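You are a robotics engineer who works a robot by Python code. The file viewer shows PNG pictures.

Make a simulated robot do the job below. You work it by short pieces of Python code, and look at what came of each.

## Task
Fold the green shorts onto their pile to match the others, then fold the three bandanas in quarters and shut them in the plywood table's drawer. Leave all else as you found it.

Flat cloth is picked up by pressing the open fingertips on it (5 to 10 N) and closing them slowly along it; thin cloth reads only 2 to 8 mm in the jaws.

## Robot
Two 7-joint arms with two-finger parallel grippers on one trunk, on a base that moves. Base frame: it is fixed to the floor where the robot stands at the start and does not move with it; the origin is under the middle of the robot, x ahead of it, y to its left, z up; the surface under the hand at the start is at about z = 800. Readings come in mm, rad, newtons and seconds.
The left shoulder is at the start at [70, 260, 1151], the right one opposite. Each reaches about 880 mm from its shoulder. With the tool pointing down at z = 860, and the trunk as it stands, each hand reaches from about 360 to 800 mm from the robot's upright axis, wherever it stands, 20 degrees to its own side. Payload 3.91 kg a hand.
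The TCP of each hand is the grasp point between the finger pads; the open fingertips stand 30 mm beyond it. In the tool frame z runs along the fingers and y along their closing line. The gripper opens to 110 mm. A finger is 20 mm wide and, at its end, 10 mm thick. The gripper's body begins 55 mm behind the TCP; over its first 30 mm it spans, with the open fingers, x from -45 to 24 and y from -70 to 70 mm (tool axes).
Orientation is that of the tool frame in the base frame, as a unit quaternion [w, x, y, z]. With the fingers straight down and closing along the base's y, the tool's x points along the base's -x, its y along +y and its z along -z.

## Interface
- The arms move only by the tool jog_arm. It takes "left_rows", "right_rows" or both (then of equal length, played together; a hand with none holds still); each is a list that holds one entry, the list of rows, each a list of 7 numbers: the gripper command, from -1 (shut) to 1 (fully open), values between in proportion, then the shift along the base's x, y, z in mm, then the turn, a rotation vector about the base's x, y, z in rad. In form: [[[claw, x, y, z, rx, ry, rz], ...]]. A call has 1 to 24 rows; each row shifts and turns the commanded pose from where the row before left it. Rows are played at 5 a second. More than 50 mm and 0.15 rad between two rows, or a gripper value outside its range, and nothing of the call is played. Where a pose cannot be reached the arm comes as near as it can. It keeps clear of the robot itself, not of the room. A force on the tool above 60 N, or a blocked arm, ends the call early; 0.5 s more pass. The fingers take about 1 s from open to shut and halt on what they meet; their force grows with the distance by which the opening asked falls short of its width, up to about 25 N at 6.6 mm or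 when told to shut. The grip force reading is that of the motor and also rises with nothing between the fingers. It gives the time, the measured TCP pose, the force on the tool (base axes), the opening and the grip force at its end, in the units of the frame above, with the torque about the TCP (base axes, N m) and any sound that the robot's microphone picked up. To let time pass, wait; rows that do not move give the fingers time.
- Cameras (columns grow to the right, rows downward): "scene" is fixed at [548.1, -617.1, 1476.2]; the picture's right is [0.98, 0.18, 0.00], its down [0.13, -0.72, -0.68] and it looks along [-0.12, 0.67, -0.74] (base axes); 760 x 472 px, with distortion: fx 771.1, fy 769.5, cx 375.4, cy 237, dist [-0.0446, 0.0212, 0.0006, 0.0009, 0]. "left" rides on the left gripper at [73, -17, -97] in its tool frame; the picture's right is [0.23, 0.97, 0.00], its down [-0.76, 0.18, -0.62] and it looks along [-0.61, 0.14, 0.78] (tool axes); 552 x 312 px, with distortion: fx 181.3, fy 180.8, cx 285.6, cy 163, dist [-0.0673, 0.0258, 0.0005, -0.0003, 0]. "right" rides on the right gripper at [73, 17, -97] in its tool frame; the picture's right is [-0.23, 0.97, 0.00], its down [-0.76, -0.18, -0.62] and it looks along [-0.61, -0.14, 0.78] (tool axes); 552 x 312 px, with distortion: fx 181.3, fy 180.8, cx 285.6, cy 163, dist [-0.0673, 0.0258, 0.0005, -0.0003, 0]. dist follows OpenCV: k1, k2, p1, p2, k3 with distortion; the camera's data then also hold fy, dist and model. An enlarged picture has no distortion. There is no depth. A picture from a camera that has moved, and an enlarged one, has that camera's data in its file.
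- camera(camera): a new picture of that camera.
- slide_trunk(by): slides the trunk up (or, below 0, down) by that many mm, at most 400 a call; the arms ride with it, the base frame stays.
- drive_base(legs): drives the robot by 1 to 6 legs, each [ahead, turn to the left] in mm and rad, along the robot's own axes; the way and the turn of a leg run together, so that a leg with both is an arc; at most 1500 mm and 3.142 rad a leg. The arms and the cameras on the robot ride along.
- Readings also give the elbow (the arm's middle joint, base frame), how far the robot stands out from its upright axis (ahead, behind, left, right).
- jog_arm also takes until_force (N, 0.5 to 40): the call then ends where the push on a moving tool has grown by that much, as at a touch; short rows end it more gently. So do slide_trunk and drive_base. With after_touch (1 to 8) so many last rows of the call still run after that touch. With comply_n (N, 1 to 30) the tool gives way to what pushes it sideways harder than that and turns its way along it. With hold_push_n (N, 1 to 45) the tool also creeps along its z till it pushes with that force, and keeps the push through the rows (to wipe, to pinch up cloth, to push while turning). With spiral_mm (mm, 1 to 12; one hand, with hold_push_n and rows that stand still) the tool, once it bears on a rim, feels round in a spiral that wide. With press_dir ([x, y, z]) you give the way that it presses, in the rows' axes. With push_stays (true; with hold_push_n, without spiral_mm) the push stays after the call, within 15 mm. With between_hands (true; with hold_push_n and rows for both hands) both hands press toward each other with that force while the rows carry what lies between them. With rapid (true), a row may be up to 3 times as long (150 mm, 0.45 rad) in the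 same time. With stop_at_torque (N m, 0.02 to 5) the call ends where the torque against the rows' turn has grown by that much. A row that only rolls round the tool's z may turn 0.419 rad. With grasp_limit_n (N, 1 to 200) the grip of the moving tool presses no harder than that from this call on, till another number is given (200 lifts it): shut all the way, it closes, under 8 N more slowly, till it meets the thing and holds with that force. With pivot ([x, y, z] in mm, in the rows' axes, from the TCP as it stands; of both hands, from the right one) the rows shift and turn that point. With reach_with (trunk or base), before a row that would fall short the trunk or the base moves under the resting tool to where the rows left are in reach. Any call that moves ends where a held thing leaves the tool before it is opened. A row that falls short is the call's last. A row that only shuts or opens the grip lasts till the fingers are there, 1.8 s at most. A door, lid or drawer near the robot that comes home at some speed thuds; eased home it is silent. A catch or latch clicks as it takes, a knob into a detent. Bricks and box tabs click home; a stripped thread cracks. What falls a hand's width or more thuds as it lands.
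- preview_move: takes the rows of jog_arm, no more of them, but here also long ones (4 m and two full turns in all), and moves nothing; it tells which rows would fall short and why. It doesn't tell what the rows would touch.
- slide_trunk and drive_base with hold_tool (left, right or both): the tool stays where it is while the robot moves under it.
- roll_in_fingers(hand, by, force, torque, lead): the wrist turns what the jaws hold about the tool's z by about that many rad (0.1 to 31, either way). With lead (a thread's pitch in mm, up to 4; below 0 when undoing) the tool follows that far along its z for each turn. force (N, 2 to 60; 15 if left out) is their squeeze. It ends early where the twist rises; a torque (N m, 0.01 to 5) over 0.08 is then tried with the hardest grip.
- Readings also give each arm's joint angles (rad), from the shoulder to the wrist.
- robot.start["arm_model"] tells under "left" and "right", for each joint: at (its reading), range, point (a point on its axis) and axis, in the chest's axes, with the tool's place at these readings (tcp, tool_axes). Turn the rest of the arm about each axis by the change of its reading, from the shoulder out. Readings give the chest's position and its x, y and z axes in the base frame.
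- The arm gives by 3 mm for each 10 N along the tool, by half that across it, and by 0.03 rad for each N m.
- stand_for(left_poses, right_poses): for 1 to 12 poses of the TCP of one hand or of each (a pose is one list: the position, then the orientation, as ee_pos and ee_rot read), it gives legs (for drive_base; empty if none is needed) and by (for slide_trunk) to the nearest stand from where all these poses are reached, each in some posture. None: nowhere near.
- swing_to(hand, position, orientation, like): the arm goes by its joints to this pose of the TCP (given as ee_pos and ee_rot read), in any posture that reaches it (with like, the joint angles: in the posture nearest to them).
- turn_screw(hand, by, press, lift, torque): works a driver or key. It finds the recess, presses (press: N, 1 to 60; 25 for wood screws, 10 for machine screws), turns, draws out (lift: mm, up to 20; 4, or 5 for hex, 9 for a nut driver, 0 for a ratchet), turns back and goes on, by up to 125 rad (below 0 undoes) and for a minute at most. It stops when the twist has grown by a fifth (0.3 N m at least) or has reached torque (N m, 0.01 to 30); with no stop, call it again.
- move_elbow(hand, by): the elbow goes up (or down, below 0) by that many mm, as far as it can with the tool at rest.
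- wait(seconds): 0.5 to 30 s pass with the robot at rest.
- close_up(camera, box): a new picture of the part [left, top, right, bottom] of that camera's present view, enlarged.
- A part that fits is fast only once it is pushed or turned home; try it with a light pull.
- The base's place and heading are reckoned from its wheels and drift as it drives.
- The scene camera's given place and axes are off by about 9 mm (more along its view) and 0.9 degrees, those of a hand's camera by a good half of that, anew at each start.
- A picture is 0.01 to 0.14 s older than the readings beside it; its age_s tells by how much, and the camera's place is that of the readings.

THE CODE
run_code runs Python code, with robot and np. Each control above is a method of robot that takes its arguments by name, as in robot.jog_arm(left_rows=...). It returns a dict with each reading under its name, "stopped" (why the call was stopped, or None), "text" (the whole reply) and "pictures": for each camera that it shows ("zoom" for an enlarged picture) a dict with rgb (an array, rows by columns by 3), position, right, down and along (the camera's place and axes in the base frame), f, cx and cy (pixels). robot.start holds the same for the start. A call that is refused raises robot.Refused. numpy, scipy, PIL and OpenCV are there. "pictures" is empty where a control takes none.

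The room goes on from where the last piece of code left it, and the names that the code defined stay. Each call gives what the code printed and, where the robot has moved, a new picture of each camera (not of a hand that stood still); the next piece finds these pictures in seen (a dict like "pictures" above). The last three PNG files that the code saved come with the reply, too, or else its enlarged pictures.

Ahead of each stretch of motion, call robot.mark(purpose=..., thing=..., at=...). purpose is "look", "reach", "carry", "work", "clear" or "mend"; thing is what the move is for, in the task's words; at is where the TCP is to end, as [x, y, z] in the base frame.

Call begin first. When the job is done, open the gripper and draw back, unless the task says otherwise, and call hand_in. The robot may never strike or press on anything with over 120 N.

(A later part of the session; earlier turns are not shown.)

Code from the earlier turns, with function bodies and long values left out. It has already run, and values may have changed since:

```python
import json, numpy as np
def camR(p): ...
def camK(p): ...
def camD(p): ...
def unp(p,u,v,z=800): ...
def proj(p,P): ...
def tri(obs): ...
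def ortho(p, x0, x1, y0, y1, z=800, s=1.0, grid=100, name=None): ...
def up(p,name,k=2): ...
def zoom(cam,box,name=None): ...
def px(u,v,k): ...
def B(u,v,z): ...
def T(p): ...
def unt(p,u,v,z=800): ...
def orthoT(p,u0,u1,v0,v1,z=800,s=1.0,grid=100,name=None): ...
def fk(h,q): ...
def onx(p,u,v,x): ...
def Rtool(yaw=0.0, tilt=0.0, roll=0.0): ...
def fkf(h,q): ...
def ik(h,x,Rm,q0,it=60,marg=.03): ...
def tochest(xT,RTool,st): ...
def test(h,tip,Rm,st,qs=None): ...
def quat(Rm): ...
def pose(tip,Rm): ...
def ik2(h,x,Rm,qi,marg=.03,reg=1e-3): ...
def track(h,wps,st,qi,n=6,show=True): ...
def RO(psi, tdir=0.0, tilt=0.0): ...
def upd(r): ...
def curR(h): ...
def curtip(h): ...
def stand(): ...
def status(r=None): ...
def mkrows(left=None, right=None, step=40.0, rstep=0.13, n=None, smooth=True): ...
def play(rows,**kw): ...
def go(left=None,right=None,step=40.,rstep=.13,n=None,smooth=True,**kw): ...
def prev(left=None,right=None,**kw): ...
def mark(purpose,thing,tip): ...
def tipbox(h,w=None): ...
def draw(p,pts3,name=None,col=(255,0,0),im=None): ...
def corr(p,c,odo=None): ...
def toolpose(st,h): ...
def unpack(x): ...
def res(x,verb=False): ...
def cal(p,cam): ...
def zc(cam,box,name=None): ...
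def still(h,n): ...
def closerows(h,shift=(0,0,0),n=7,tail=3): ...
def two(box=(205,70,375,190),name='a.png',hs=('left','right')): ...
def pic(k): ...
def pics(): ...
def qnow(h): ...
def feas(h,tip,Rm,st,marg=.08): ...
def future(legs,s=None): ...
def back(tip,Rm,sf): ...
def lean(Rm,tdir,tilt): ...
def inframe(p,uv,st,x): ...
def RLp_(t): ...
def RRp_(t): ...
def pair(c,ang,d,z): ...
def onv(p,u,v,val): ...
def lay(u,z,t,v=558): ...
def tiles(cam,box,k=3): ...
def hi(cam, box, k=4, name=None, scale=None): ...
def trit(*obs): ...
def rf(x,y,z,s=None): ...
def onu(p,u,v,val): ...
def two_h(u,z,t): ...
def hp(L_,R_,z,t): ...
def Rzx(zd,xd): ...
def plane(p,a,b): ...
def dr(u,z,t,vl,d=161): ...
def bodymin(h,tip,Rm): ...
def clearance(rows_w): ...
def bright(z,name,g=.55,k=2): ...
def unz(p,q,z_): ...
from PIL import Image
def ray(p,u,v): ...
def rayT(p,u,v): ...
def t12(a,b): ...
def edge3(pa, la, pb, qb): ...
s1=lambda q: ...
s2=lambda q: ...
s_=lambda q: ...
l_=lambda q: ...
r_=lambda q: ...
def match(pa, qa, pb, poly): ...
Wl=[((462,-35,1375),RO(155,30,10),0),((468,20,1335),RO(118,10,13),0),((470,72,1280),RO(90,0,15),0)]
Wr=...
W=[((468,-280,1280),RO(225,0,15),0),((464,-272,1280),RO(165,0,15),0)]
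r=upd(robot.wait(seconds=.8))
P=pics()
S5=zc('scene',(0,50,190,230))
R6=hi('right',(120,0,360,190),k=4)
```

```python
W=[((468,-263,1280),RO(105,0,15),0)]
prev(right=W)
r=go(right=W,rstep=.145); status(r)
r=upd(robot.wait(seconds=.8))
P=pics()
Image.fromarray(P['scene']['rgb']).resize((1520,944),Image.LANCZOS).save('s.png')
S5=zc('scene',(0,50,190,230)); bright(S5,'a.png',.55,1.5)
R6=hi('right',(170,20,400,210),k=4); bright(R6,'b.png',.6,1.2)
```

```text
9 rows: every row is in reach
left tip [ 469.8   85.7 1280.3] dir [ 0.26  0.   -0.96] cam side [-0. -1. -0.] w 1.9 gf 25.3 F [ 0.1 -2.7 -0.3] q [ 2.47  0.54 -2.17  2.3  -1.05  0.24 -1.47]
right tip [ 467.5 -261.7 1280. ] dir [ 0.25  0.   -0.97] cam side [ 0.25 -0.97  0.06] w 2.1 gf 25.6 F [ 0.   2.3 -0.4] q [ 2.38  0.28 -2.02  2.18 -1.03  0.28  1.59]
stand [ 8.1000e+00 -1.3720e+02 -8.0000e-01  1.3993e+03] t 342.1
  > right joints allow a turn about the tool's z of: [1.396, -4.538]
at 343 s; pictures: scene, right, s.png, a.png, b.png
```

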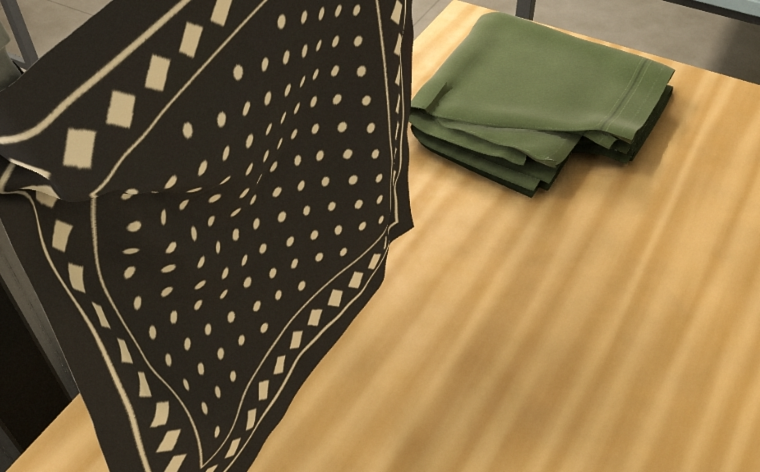

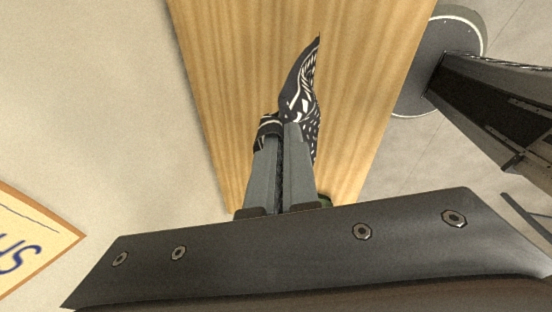

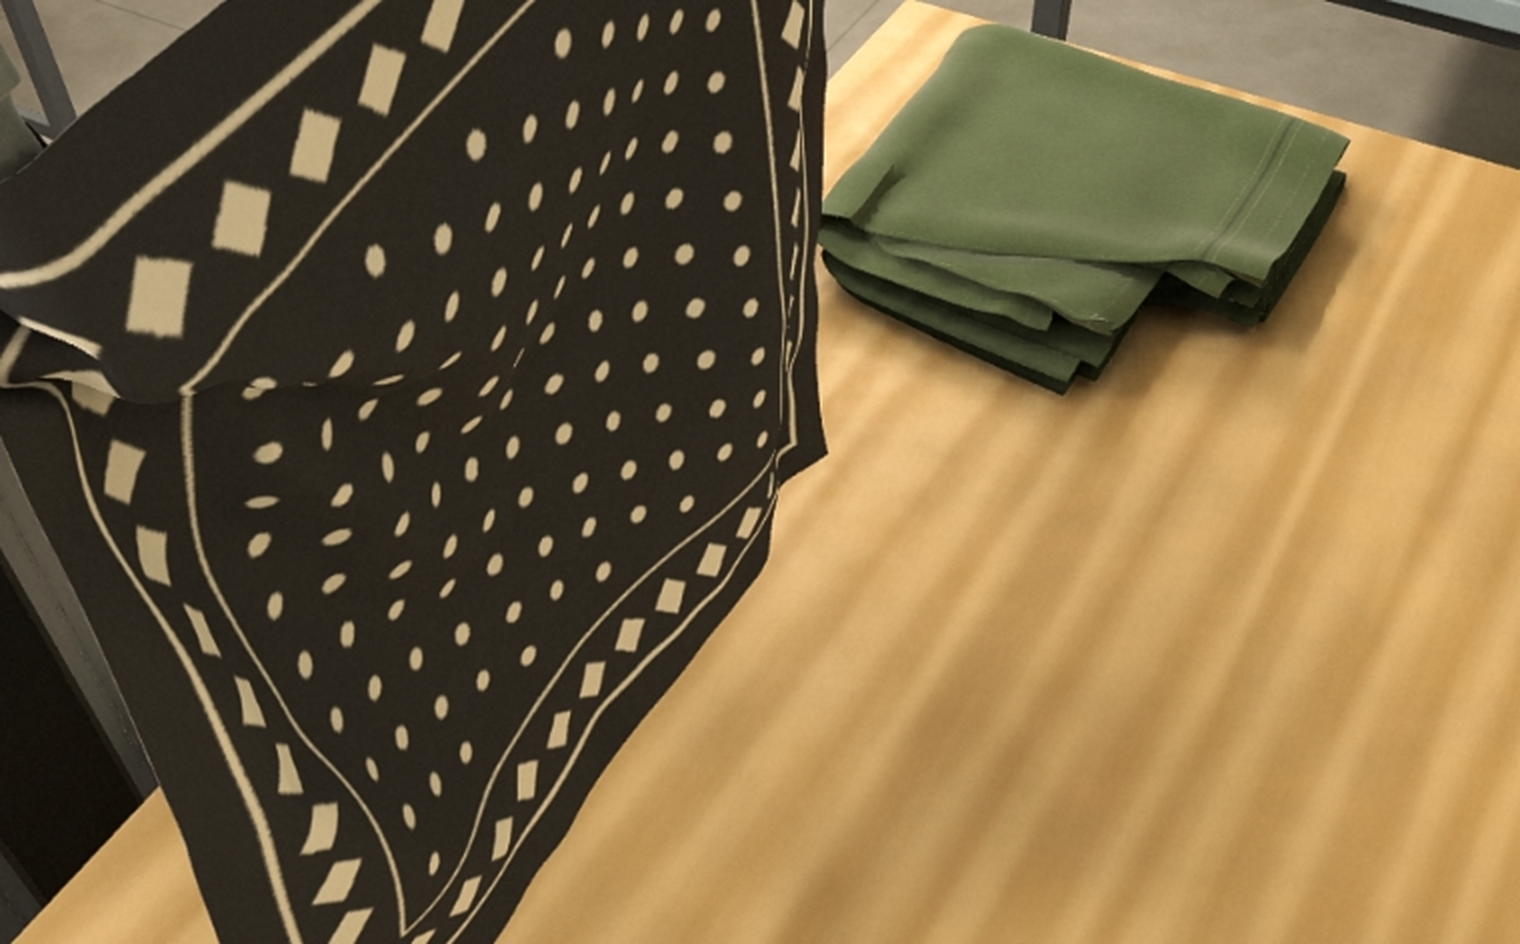

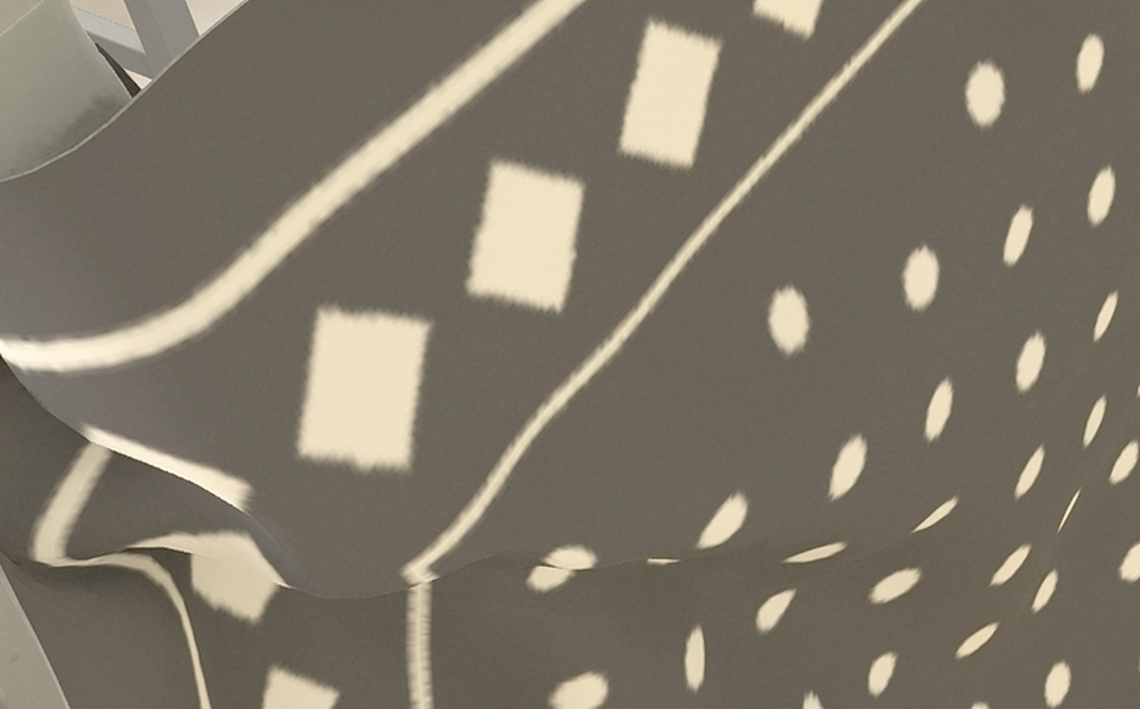

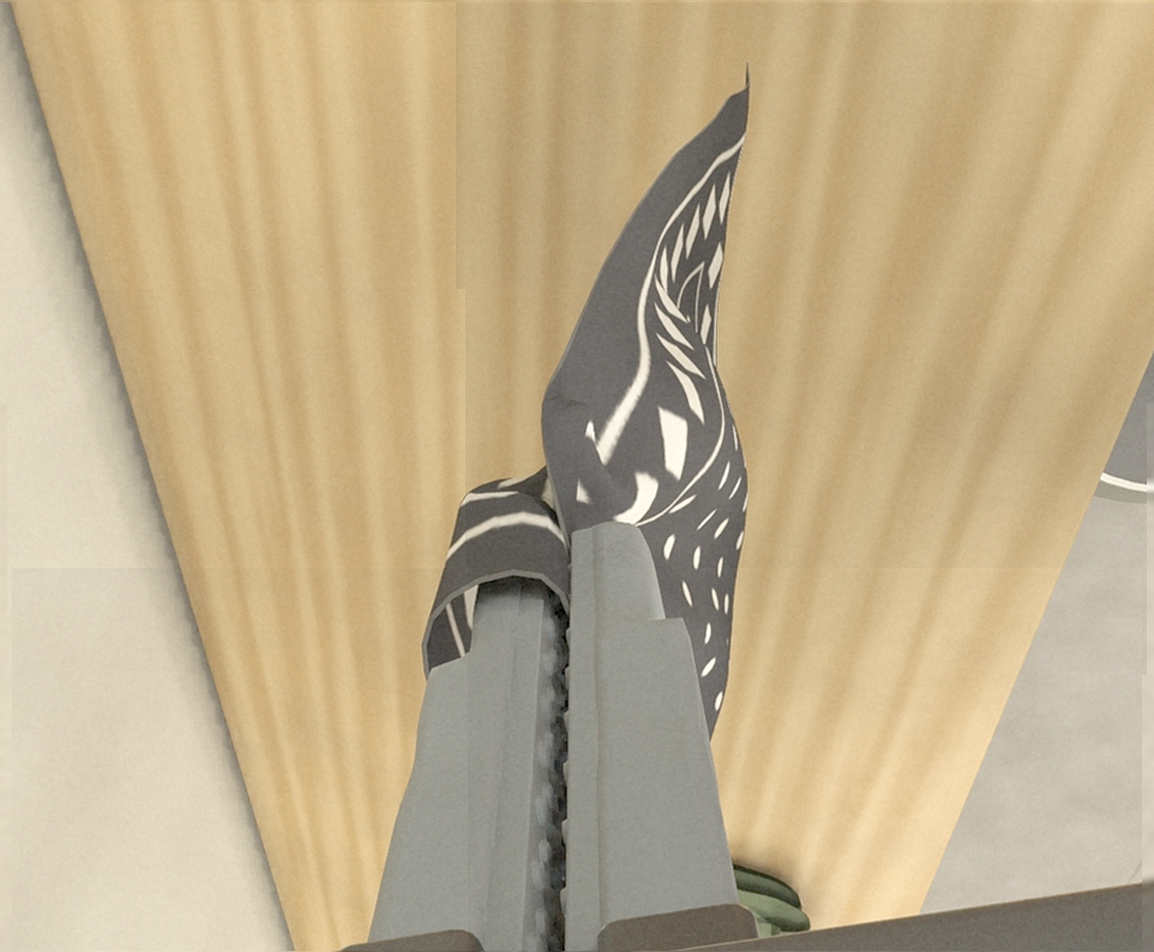

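```python
VL,VR=85,-259
def two_h(u,z,t,psi=105): return ((u,VL,z),RO(90,0,t),0),((u-2,VR,z),RO(psi,0,t),0)
WP=[(468,1238,5),(425,1201,0),(495,1171,3),(570,1103,7),(680,988,12)]
Wl=[two_h(*w)[0] for w in WP]; Wr=[two_h(*w)[1] for w in WP]
prev(left=Wl,right=Wr)
WP2=[(630,961,15),(492,830,28),(459,814,32)]
prev(left=Wl+[two_h(*w)[0] for w in WP2],right=Wr+[two_h(*w)[1] for w in WP2])
S6=P['scene']
print(unt(S6,828/2,453/2,900),unt(R6,748/1.2,65/1.2,900))
```

```text
12 rows: every row is in reach
19 rows: every row is in reach
[483.51095717  91.47492765 900.        ] [ 490.94522307 -315.13414858  900.        ]
at 343 s; pictures: scene
```

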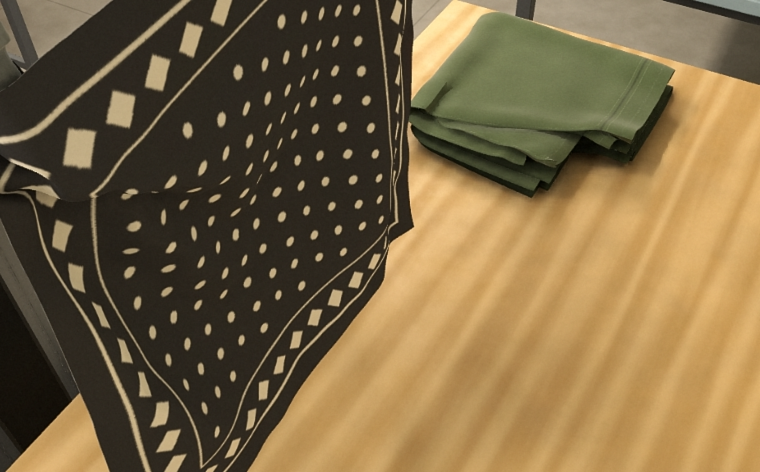

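```python
mark('work','black bandana',(680,-87,988))
r=go(left=Wl,right=Wr,step=30); status(r)
P=pics()
Image.fromarray(P['scene']['rgb']).resize((1520,944),Image.LANCZOS).save('s.png')
Image.fromarray(np.vstack([P['left']['rgb'],P['right']['rgb']])).resize((1104,1248),Image.LANCZOS).save('l.png')
```

```text
left tip [680.4  86.  987. ] dir [ 0.2  -0.   -0.98] cam side [ 0. -1.  0.] w 1.9 gf 24.7 F [-0.3 -1.8 -0.1] q [ 1.62  0.3  -2.24  1.2  -0.85  0.1  -2.14]
right tip [ 678.5 -259.1  988.4] dir [ 0.21  0.   -0.98] cam side [ 0.26 -0.97  0.05] w 2.1 gf 25.1 F [-0.2  1.7 -0.4] q [ 1.59  0.04 -2.22  1.06 -0.89  0.14  0.85]
stand [ 8.1000e+00 -1.3720e+02 -8.0000e-01  1.3989e+03] t 347.3
  > left joints allow a turn about the tool's z of: [1.047, -5.76]
  > right joints allow a turn about the tool's z of: [5.76, -4.014]
at 348 s; pictures: scene, right, left, s.png, l.png
```

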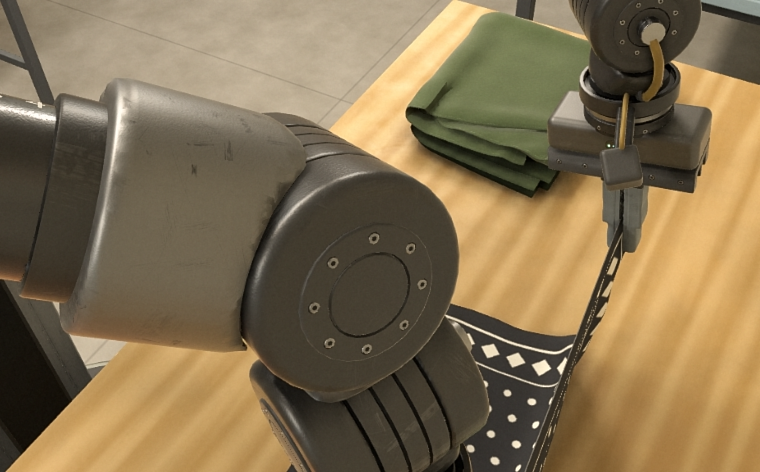

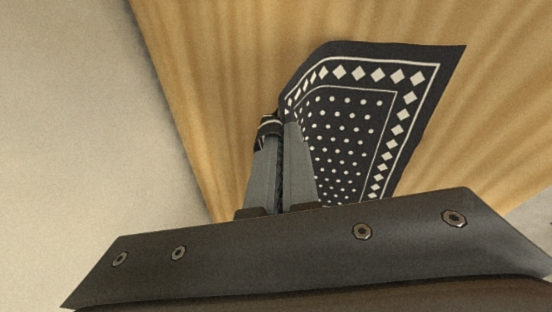

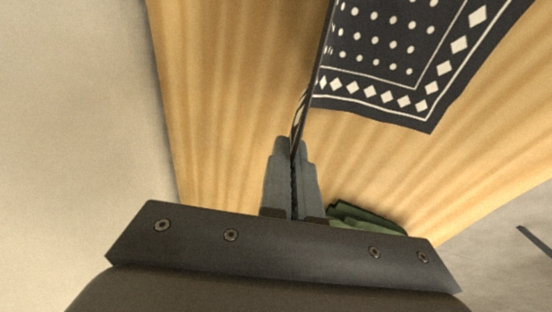

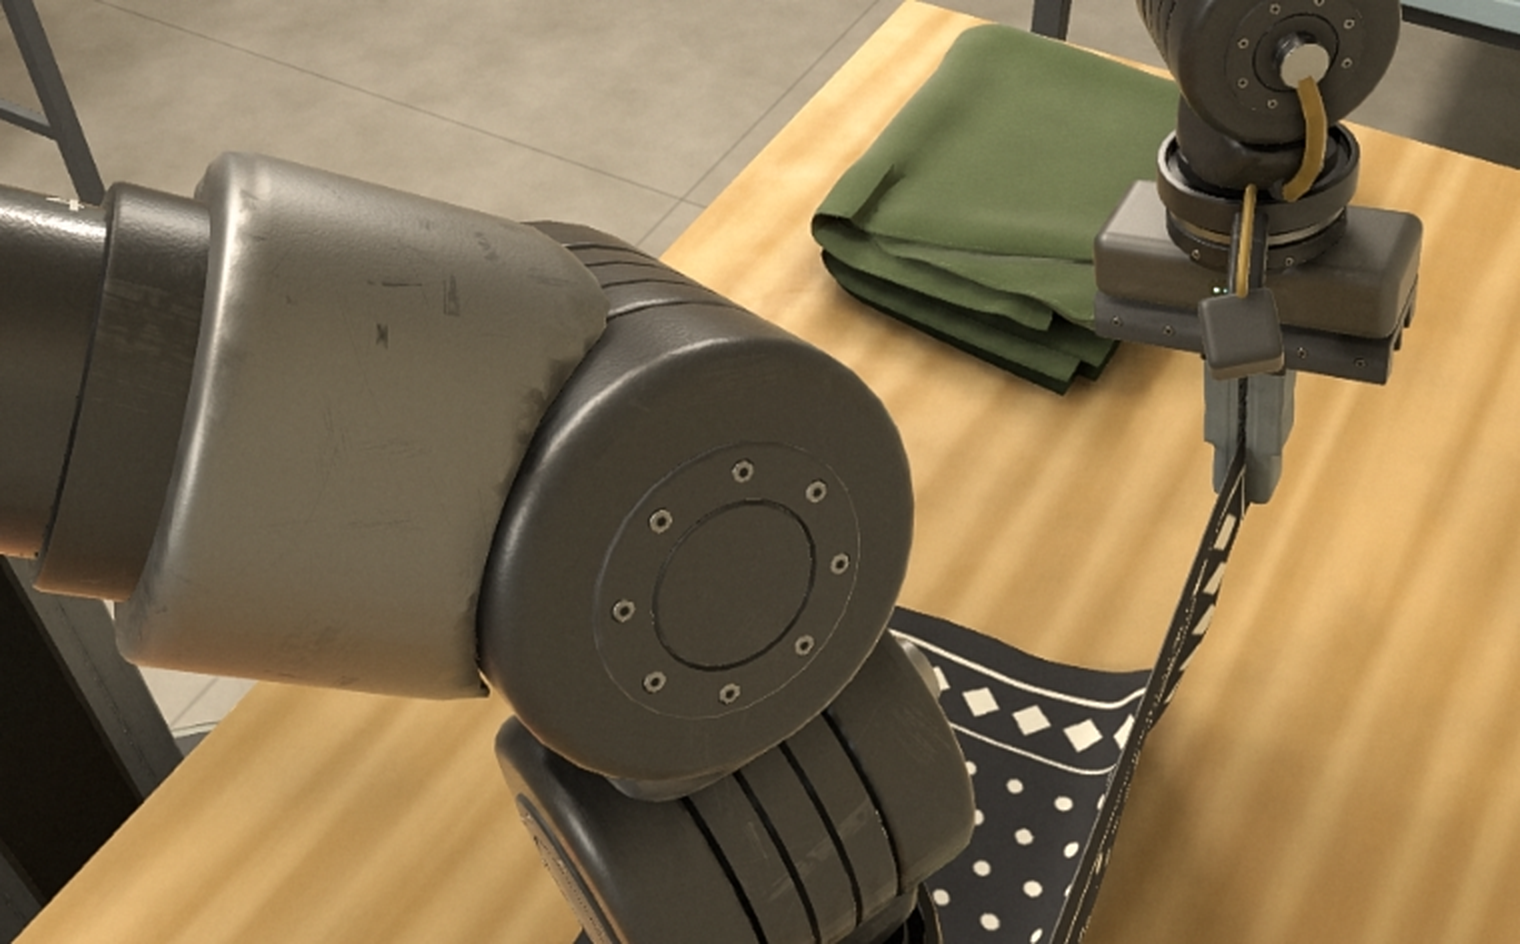

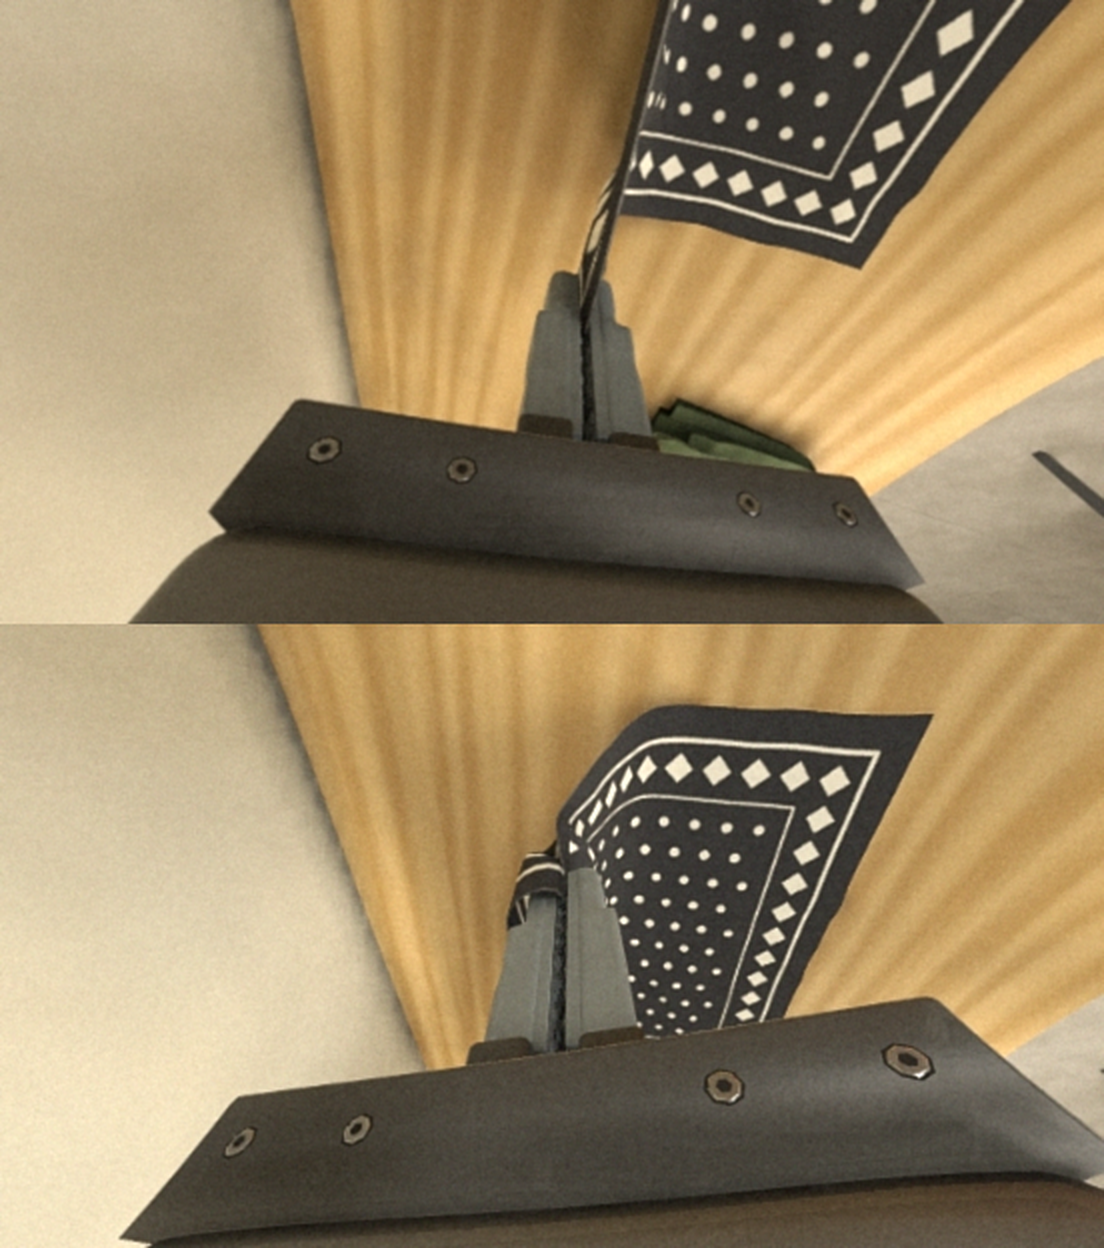

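```python
print('L corner',unz(P['left'],(862,268),801),'L side',unz(P['left'],(700,224),801),unz(P['left'],(1065,10),801))
print('R corner',unz(P['right'],(933,715-624),801),'R side',unz(P['right'],(740,709-624),801),unz(P['right'],(790,1015-624),801))
o1=orthoT(P['left'],380,760,-380,180,z=801,s=1.8,grid=50,name='a.png'); o2=orthoT(P['right'],380,760,-380,180,z=801,s=1.8,grid=50,name='b.png')
```

```text
L corner [465.  88. 801.] L side [605.  96. 801.] [477. -70. 801.]
R corner [ 491. -313.  801.] R side [ 605. -310.  801.] [469. -39. 801.]
at 348 s; pictures: a.png, b.png
```

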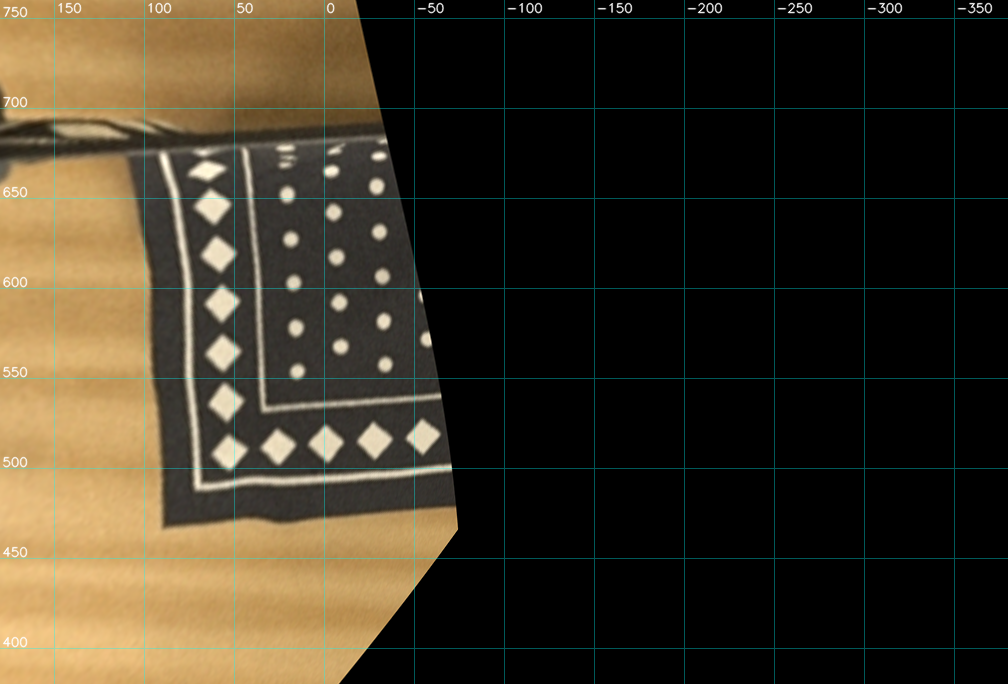

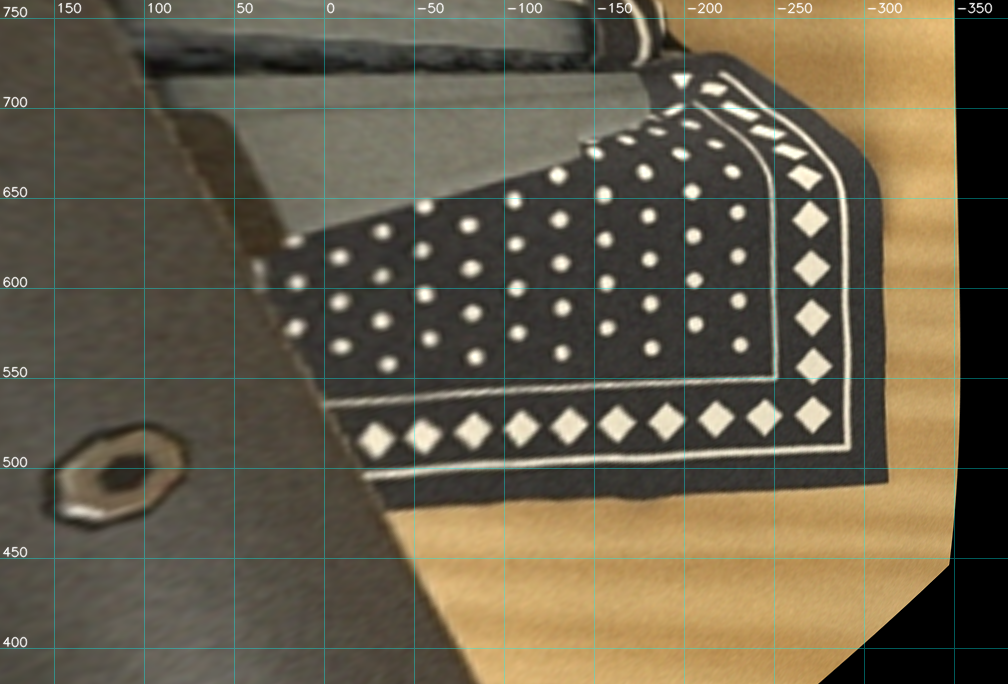

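```python
Wl=[((655,80,962),RO(90,0,15),0),((523,72,834),RO(90,0,28),0),((491,70,815),RO(90,0,32),0)]
Wr=[((668,-266,962),RO(115,0,15),0),((539,-283,834),RO(168,0,26),0),((507,-288,815),RO(182,0,30),0)]
prev(left=Wl,right=Wr)
mark('work','black bandana',(491,70,815))
r=go(left=Wl,right=Wr,step=26); status(r)
P=pics()
Image.fromarray(P['scene']['rgb']).resize((1520,944),Image.LANCZOS).save('s.png')
La=hi('left',(190,40,420,200),k=4); bright(La,'a.png',.6,1.1)
Ra=hi('right',(170,30,400,200),k=4); bright(Ra,'b.png',.6,1.1)
```

```text
11 rows: every row is in reach
left tip [491.1  70.3 814.8] dir [ 0.54 -0.   -0.84] cam side [-0. -1.  0.] w 1.9 gf 25.0 F [-0.3 -1.  -0.4] q [ 1.1   0.51 -2.22  1.73 -0.29 -1.01 -2.32]
right tip [ 506.7 -287.9  814.4] dir [ 0.5   0.   -0.86] cam side [0.86 0.03 0.5 ] w 2.1 gf 25.3 F [0.8 0.5 0.3] q [ 1.14  0.3  -2.2   1.6  -0.56 -0.92 -0.51]
stand [ 8.1000e+00 -1.3720e+02 -8.0000e-01  1.3996e+03] t 350.4
  > left joints allow a turn about the tool's z of: [1.047, -5.76]
  > right joints allow a turn about the tool's z of: [5.76, -2.793]
at 351 s; pictures: scene, right, left, s.png, a.png, b.png
```

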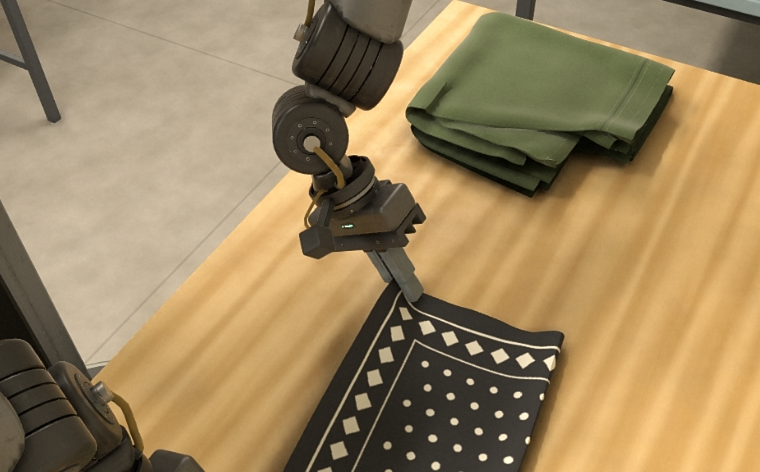

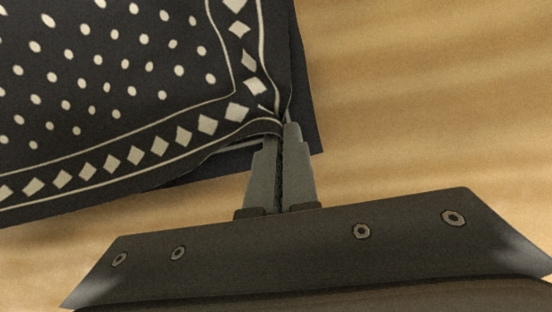

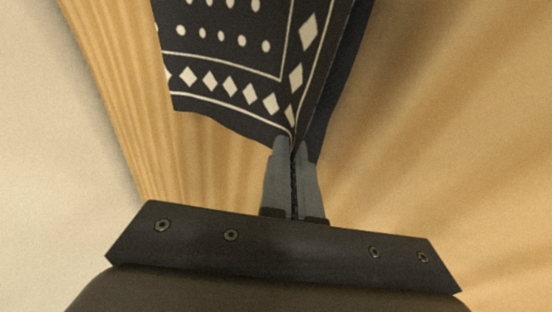

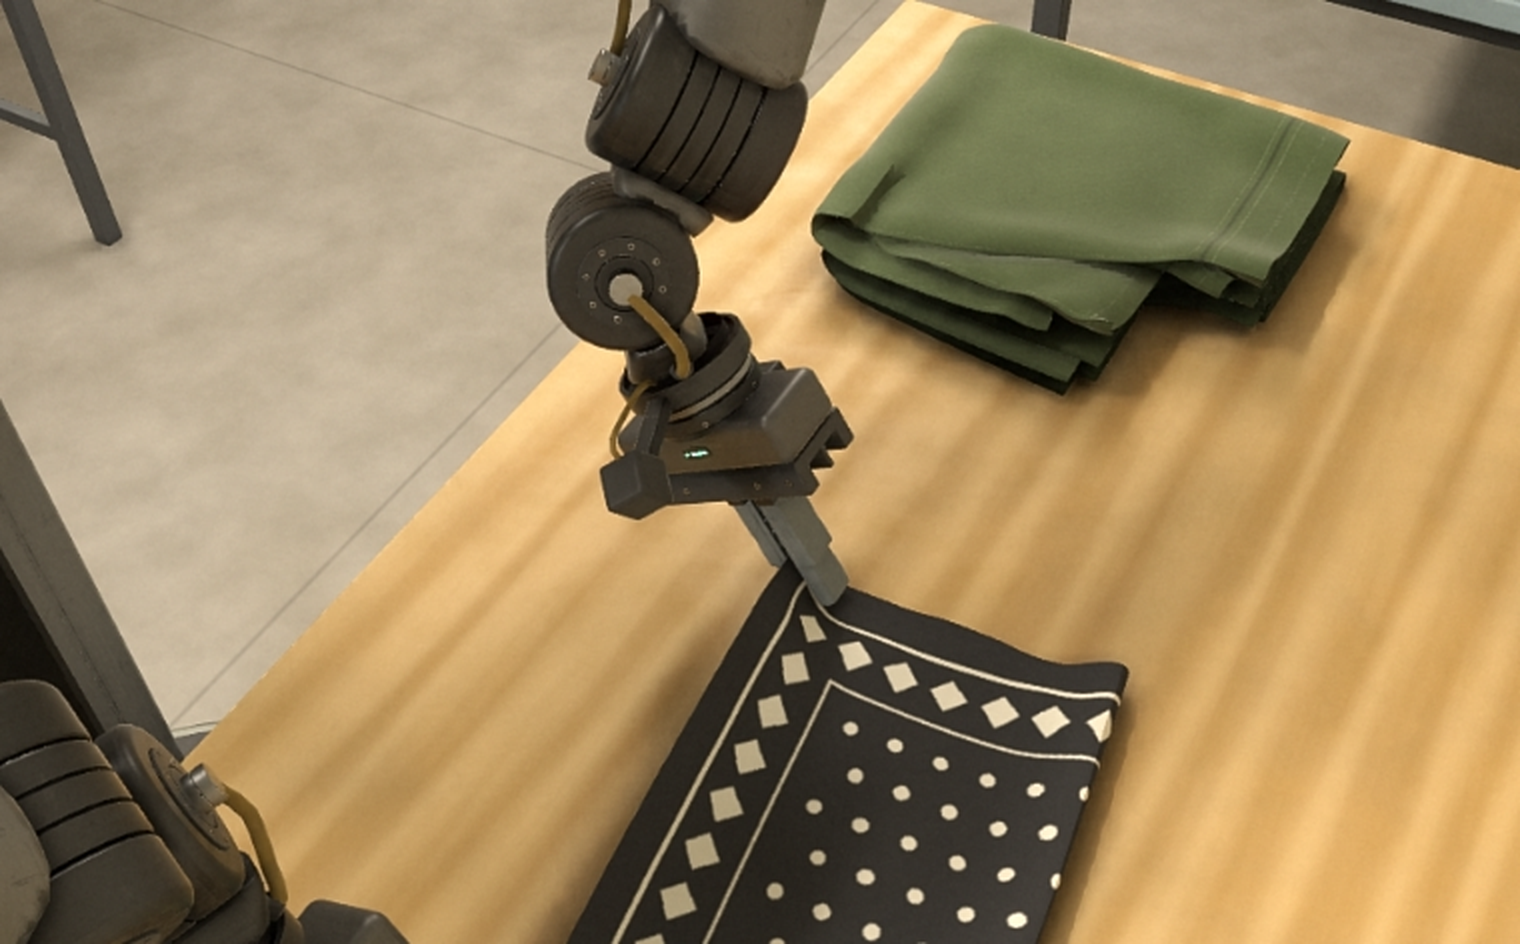

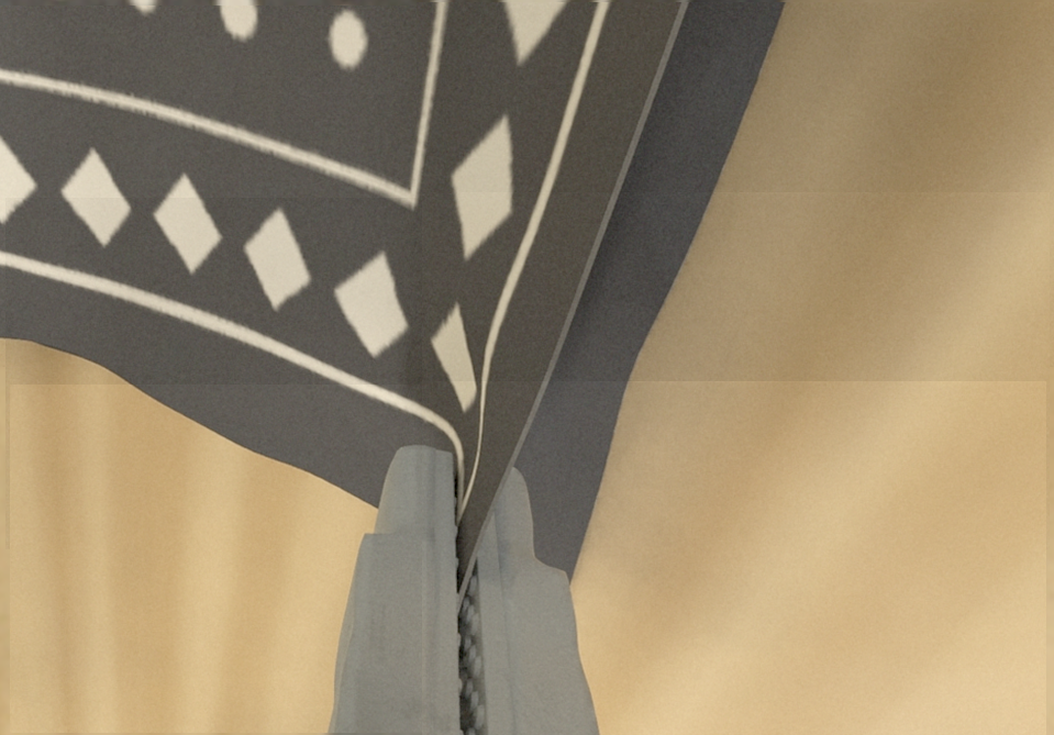

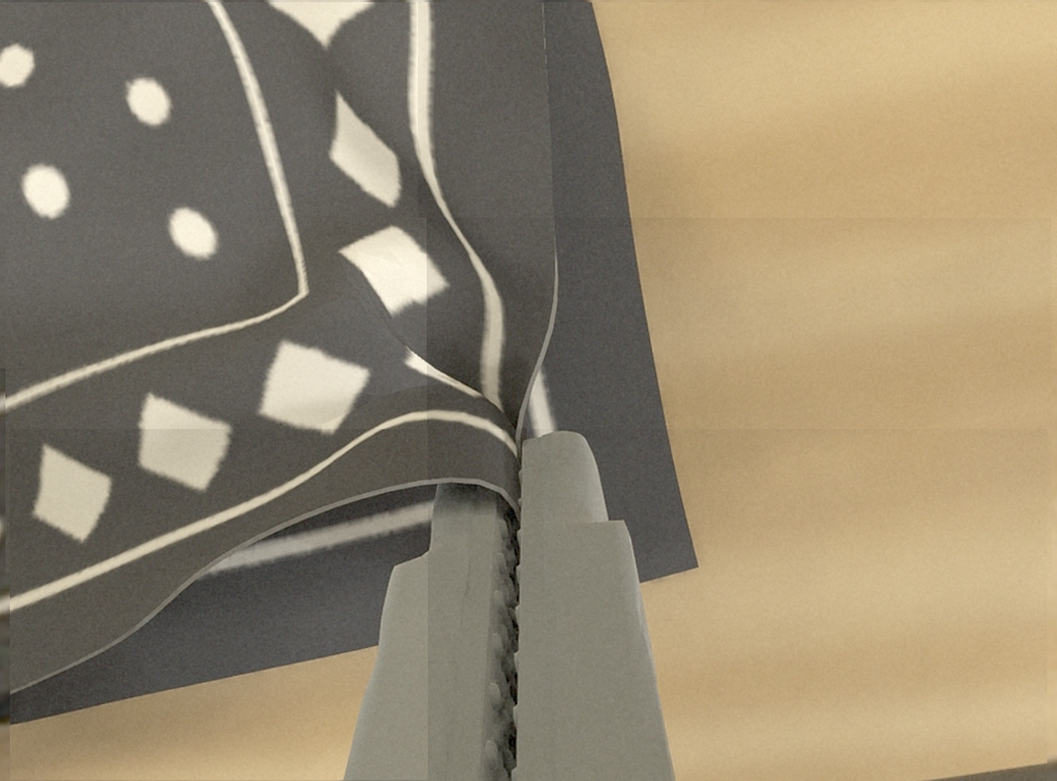

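```python
print('R bottom corner',unt(Ra,697/1.1,567/1.1,801).round(),'inner corner top',unt(Ra,305/1.1,293/1.1,808).round(),'(bottom 551,-251)')
print('L inner corner top',unt(La,415/1.1,206/1.1,806).round(),'(bottom 533,34)',unz(P['scene'],(830,681),806))
print('fold',unz(P['scene'],(1128,665),812),unz(P['scene'],(1040,940),812))
```

```text
R bottom corner [ 490. -314.  801.] inner corner top [ 548. -255.  808.] (bottom 551,-251)
L inner corner top [516.  27. 806.] (bottom 533,34) [524.  27. 806.]
fold [656. 111. 812.] [677. -55. 812.]
at 351 s; pictures: none, as the robot has not moved
```

```python
mark('clear','black bandana',(470,20,905))
r=go(left=[((495,71,815),RO(90,0,32),22)],right=[((507,-289,815),RO(182,0,30),24)],n=2)
r=play({'left':still('left',1),'right':still('right',1)})
Wl=[((470,71,850),RO(92,0,30),26),((465,15,905),RO(140,0,18),44)]
Wr=[((490,-289,848),RO(182,0,28),28),((540,-245,915),RO(182,0,14),48)]
prev(left=Wl,right=Wr)
r=go(left=Wl,right=Wr,step=24); 
r=upd(robot.slide_trunk(by=-279,hold_tool='both')); status(r)
P=pics()
Image.fromarray(P['scene']['rgb']).resize((1520,944),Image.LANCZOS).save('s.png')
o1=orthoT(P['left'],420,740,-380,180,z=805,s=1.8,grid=50,name='a.png'); o2=orthoT(P['right'],420,740,-380,180,z=805,s=1.8,grid=50,name='b.png')
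```

```text
8 rows: every row is in reach
left tip [464.6  15.5 906.2] dir [ 0.31  0.   -0.95] cam side [ 0.73 -0.64  0.24] w 44.7 gf 0.0 F [-0.5 -0.4 -0.2] q [ 1.91  0.4  -1.72  2.36 -1.46 -0.08 -0.31]
right tip [ 540.1 -244.7  916.4] dir [ 0.23  0.   -0.97] cam side [0.97 0.04 0.23] w 48.1 gf 0.0 F [ 0.1  0.6 -0.1] q [ 1.86  0.27 -1.68  1.87 -1.46  0.02 -0.03]
stand [ 8.1000e+00 -1.3720e+02 -8.0000e-01  1.1204e+03] t 360.6
at 361 s; pictures: scene, right, left, s.png, a.png, b.png
```

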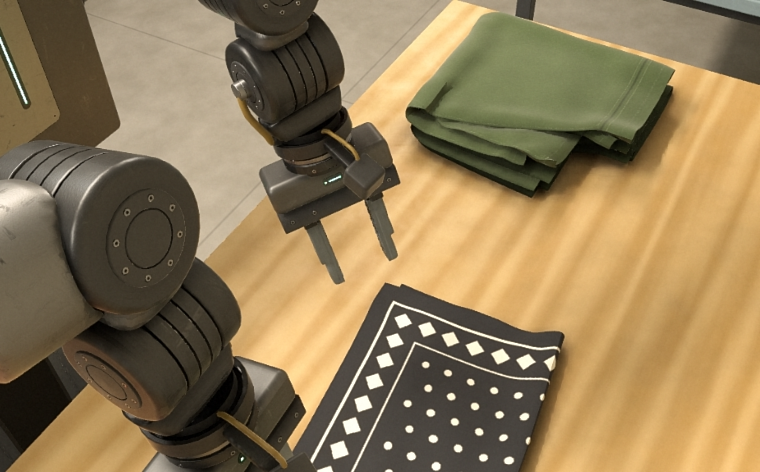

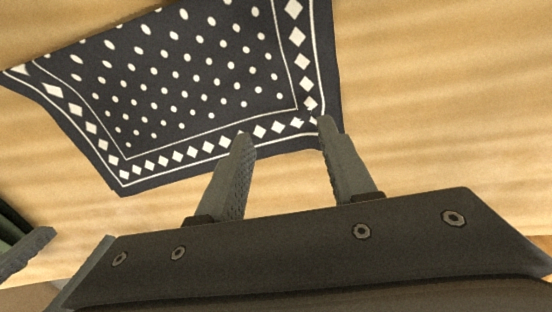

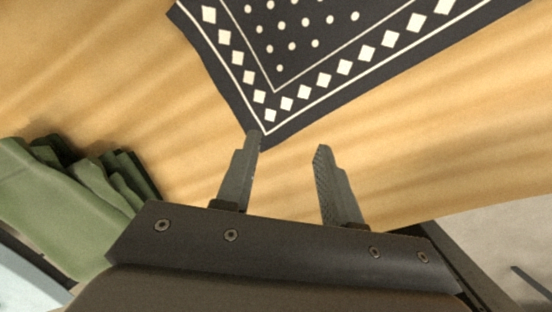

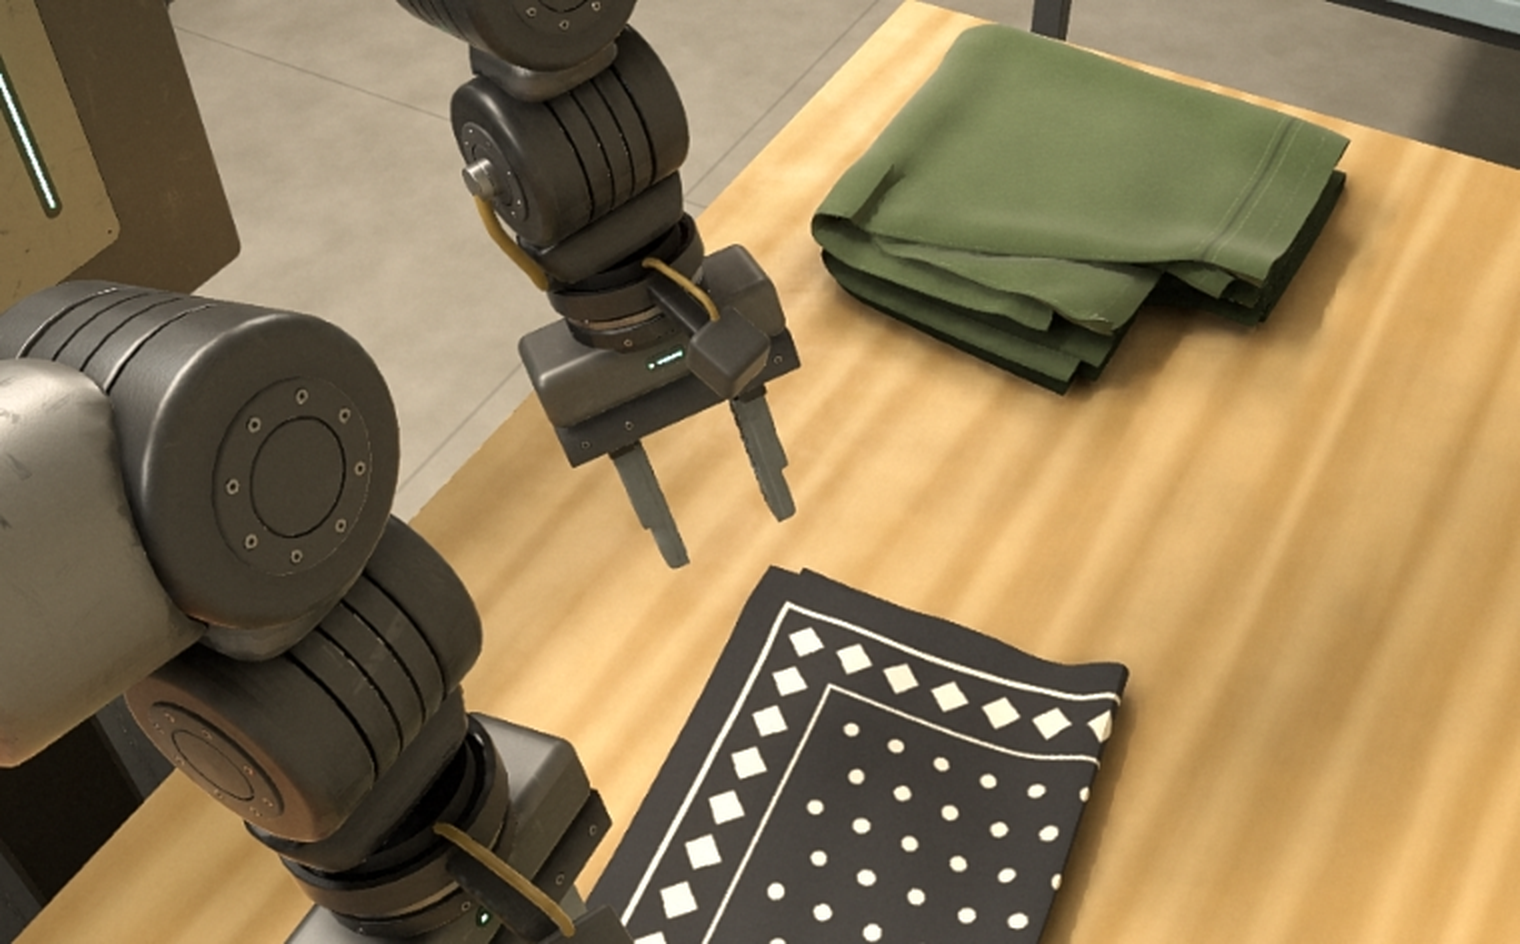

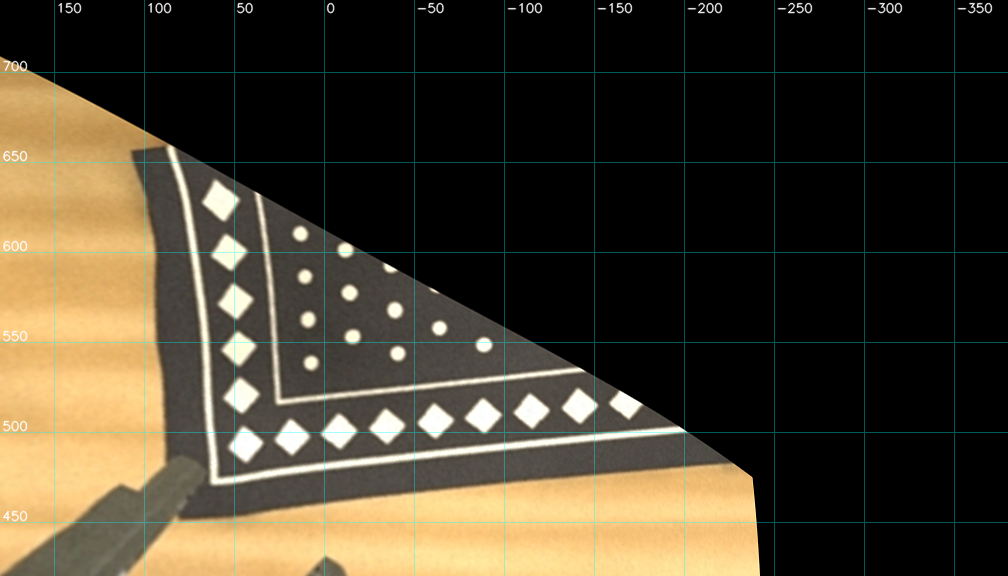

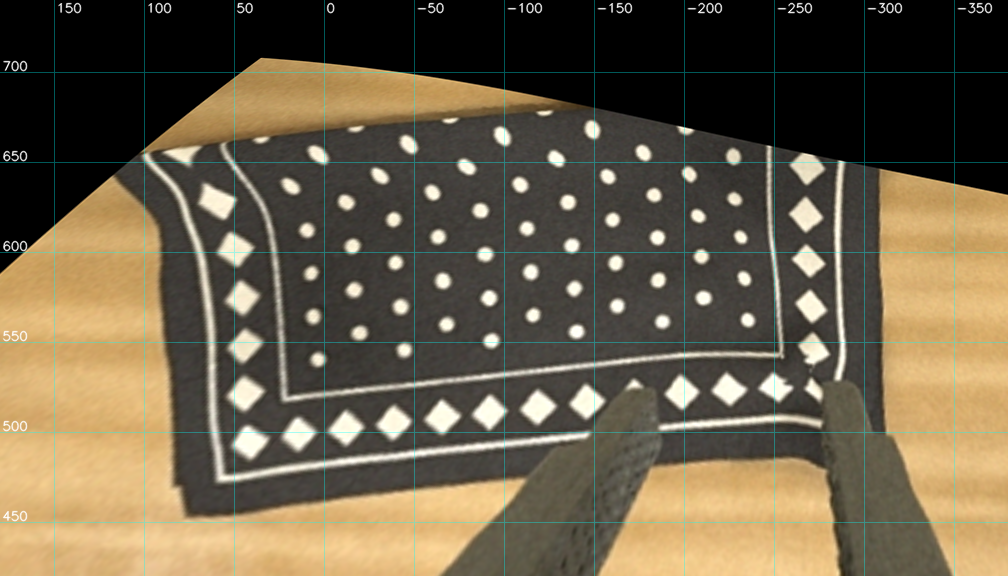

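```python
PL=np.array([498,-113.]); PR=np.array([665,-101.])
RL2=RO(184,4,15); RR2=RO(184,4,4)
Wl=[((478,-50,880),RO(165,0,16),46),((PL[0]-6,PL[1],835),RL2,48)]
Wr=[((635,-190,900),RO(183,0,8),48),((PR[0]-2,PR[1],845),RR2,48)]
prev(left=Wl,right=Wr)
mark('reach','black bandana middle line',(*PL,803))
r=go(left=Wl,right=Wr,step=28); status(r)
P=pics()
Ra=hi('right',(330,40,552,200),k=4); bright(Ra,'b.png',.6,1.1)
o1=orthoT(P['left'],420,740,-380,180,z=805,s=1.8,grid=50,name='a.png'); o2=orthoT(P['right'],420,740,-380,180,z=805,s=1.8,grid=50,name='c.png')
```

```text
7 rows: every row is in reach
left tip [ 491.6 -112.8  834.2] dir [ 0.26  0.02 -0.97] cam side [0.96 0.06 0.26] w 47.9 gf 0.2 F [-0.6 -0.5  0.4] q [ 2.03 -0.08 -2.17  1.96 -0.96 -0.03  0.47]
right tip [ 662.3 -100.5  843.6] dir [ 0.08  0.   -1.  ] cam side [0.99 0.07 0.08] w 48.1 gf 0.1 F [-0.4  0.5 -0.3] q [ 1.83 -0.41 -2.54  0.74 -0.83  0.84 -0.25]
stand [ 8.1000e+00 -1.3720e+02 -8.0000e-01  1.1194e+03] t 363.4
  > left joints allow a turn about the tool's z of: [3.491, -0.175]
  > right joints allow a turn about the tool's z of: [3.142, -2.793]
at 363 s; pictures: scene, right, left, b.png, a.png, c.png
```

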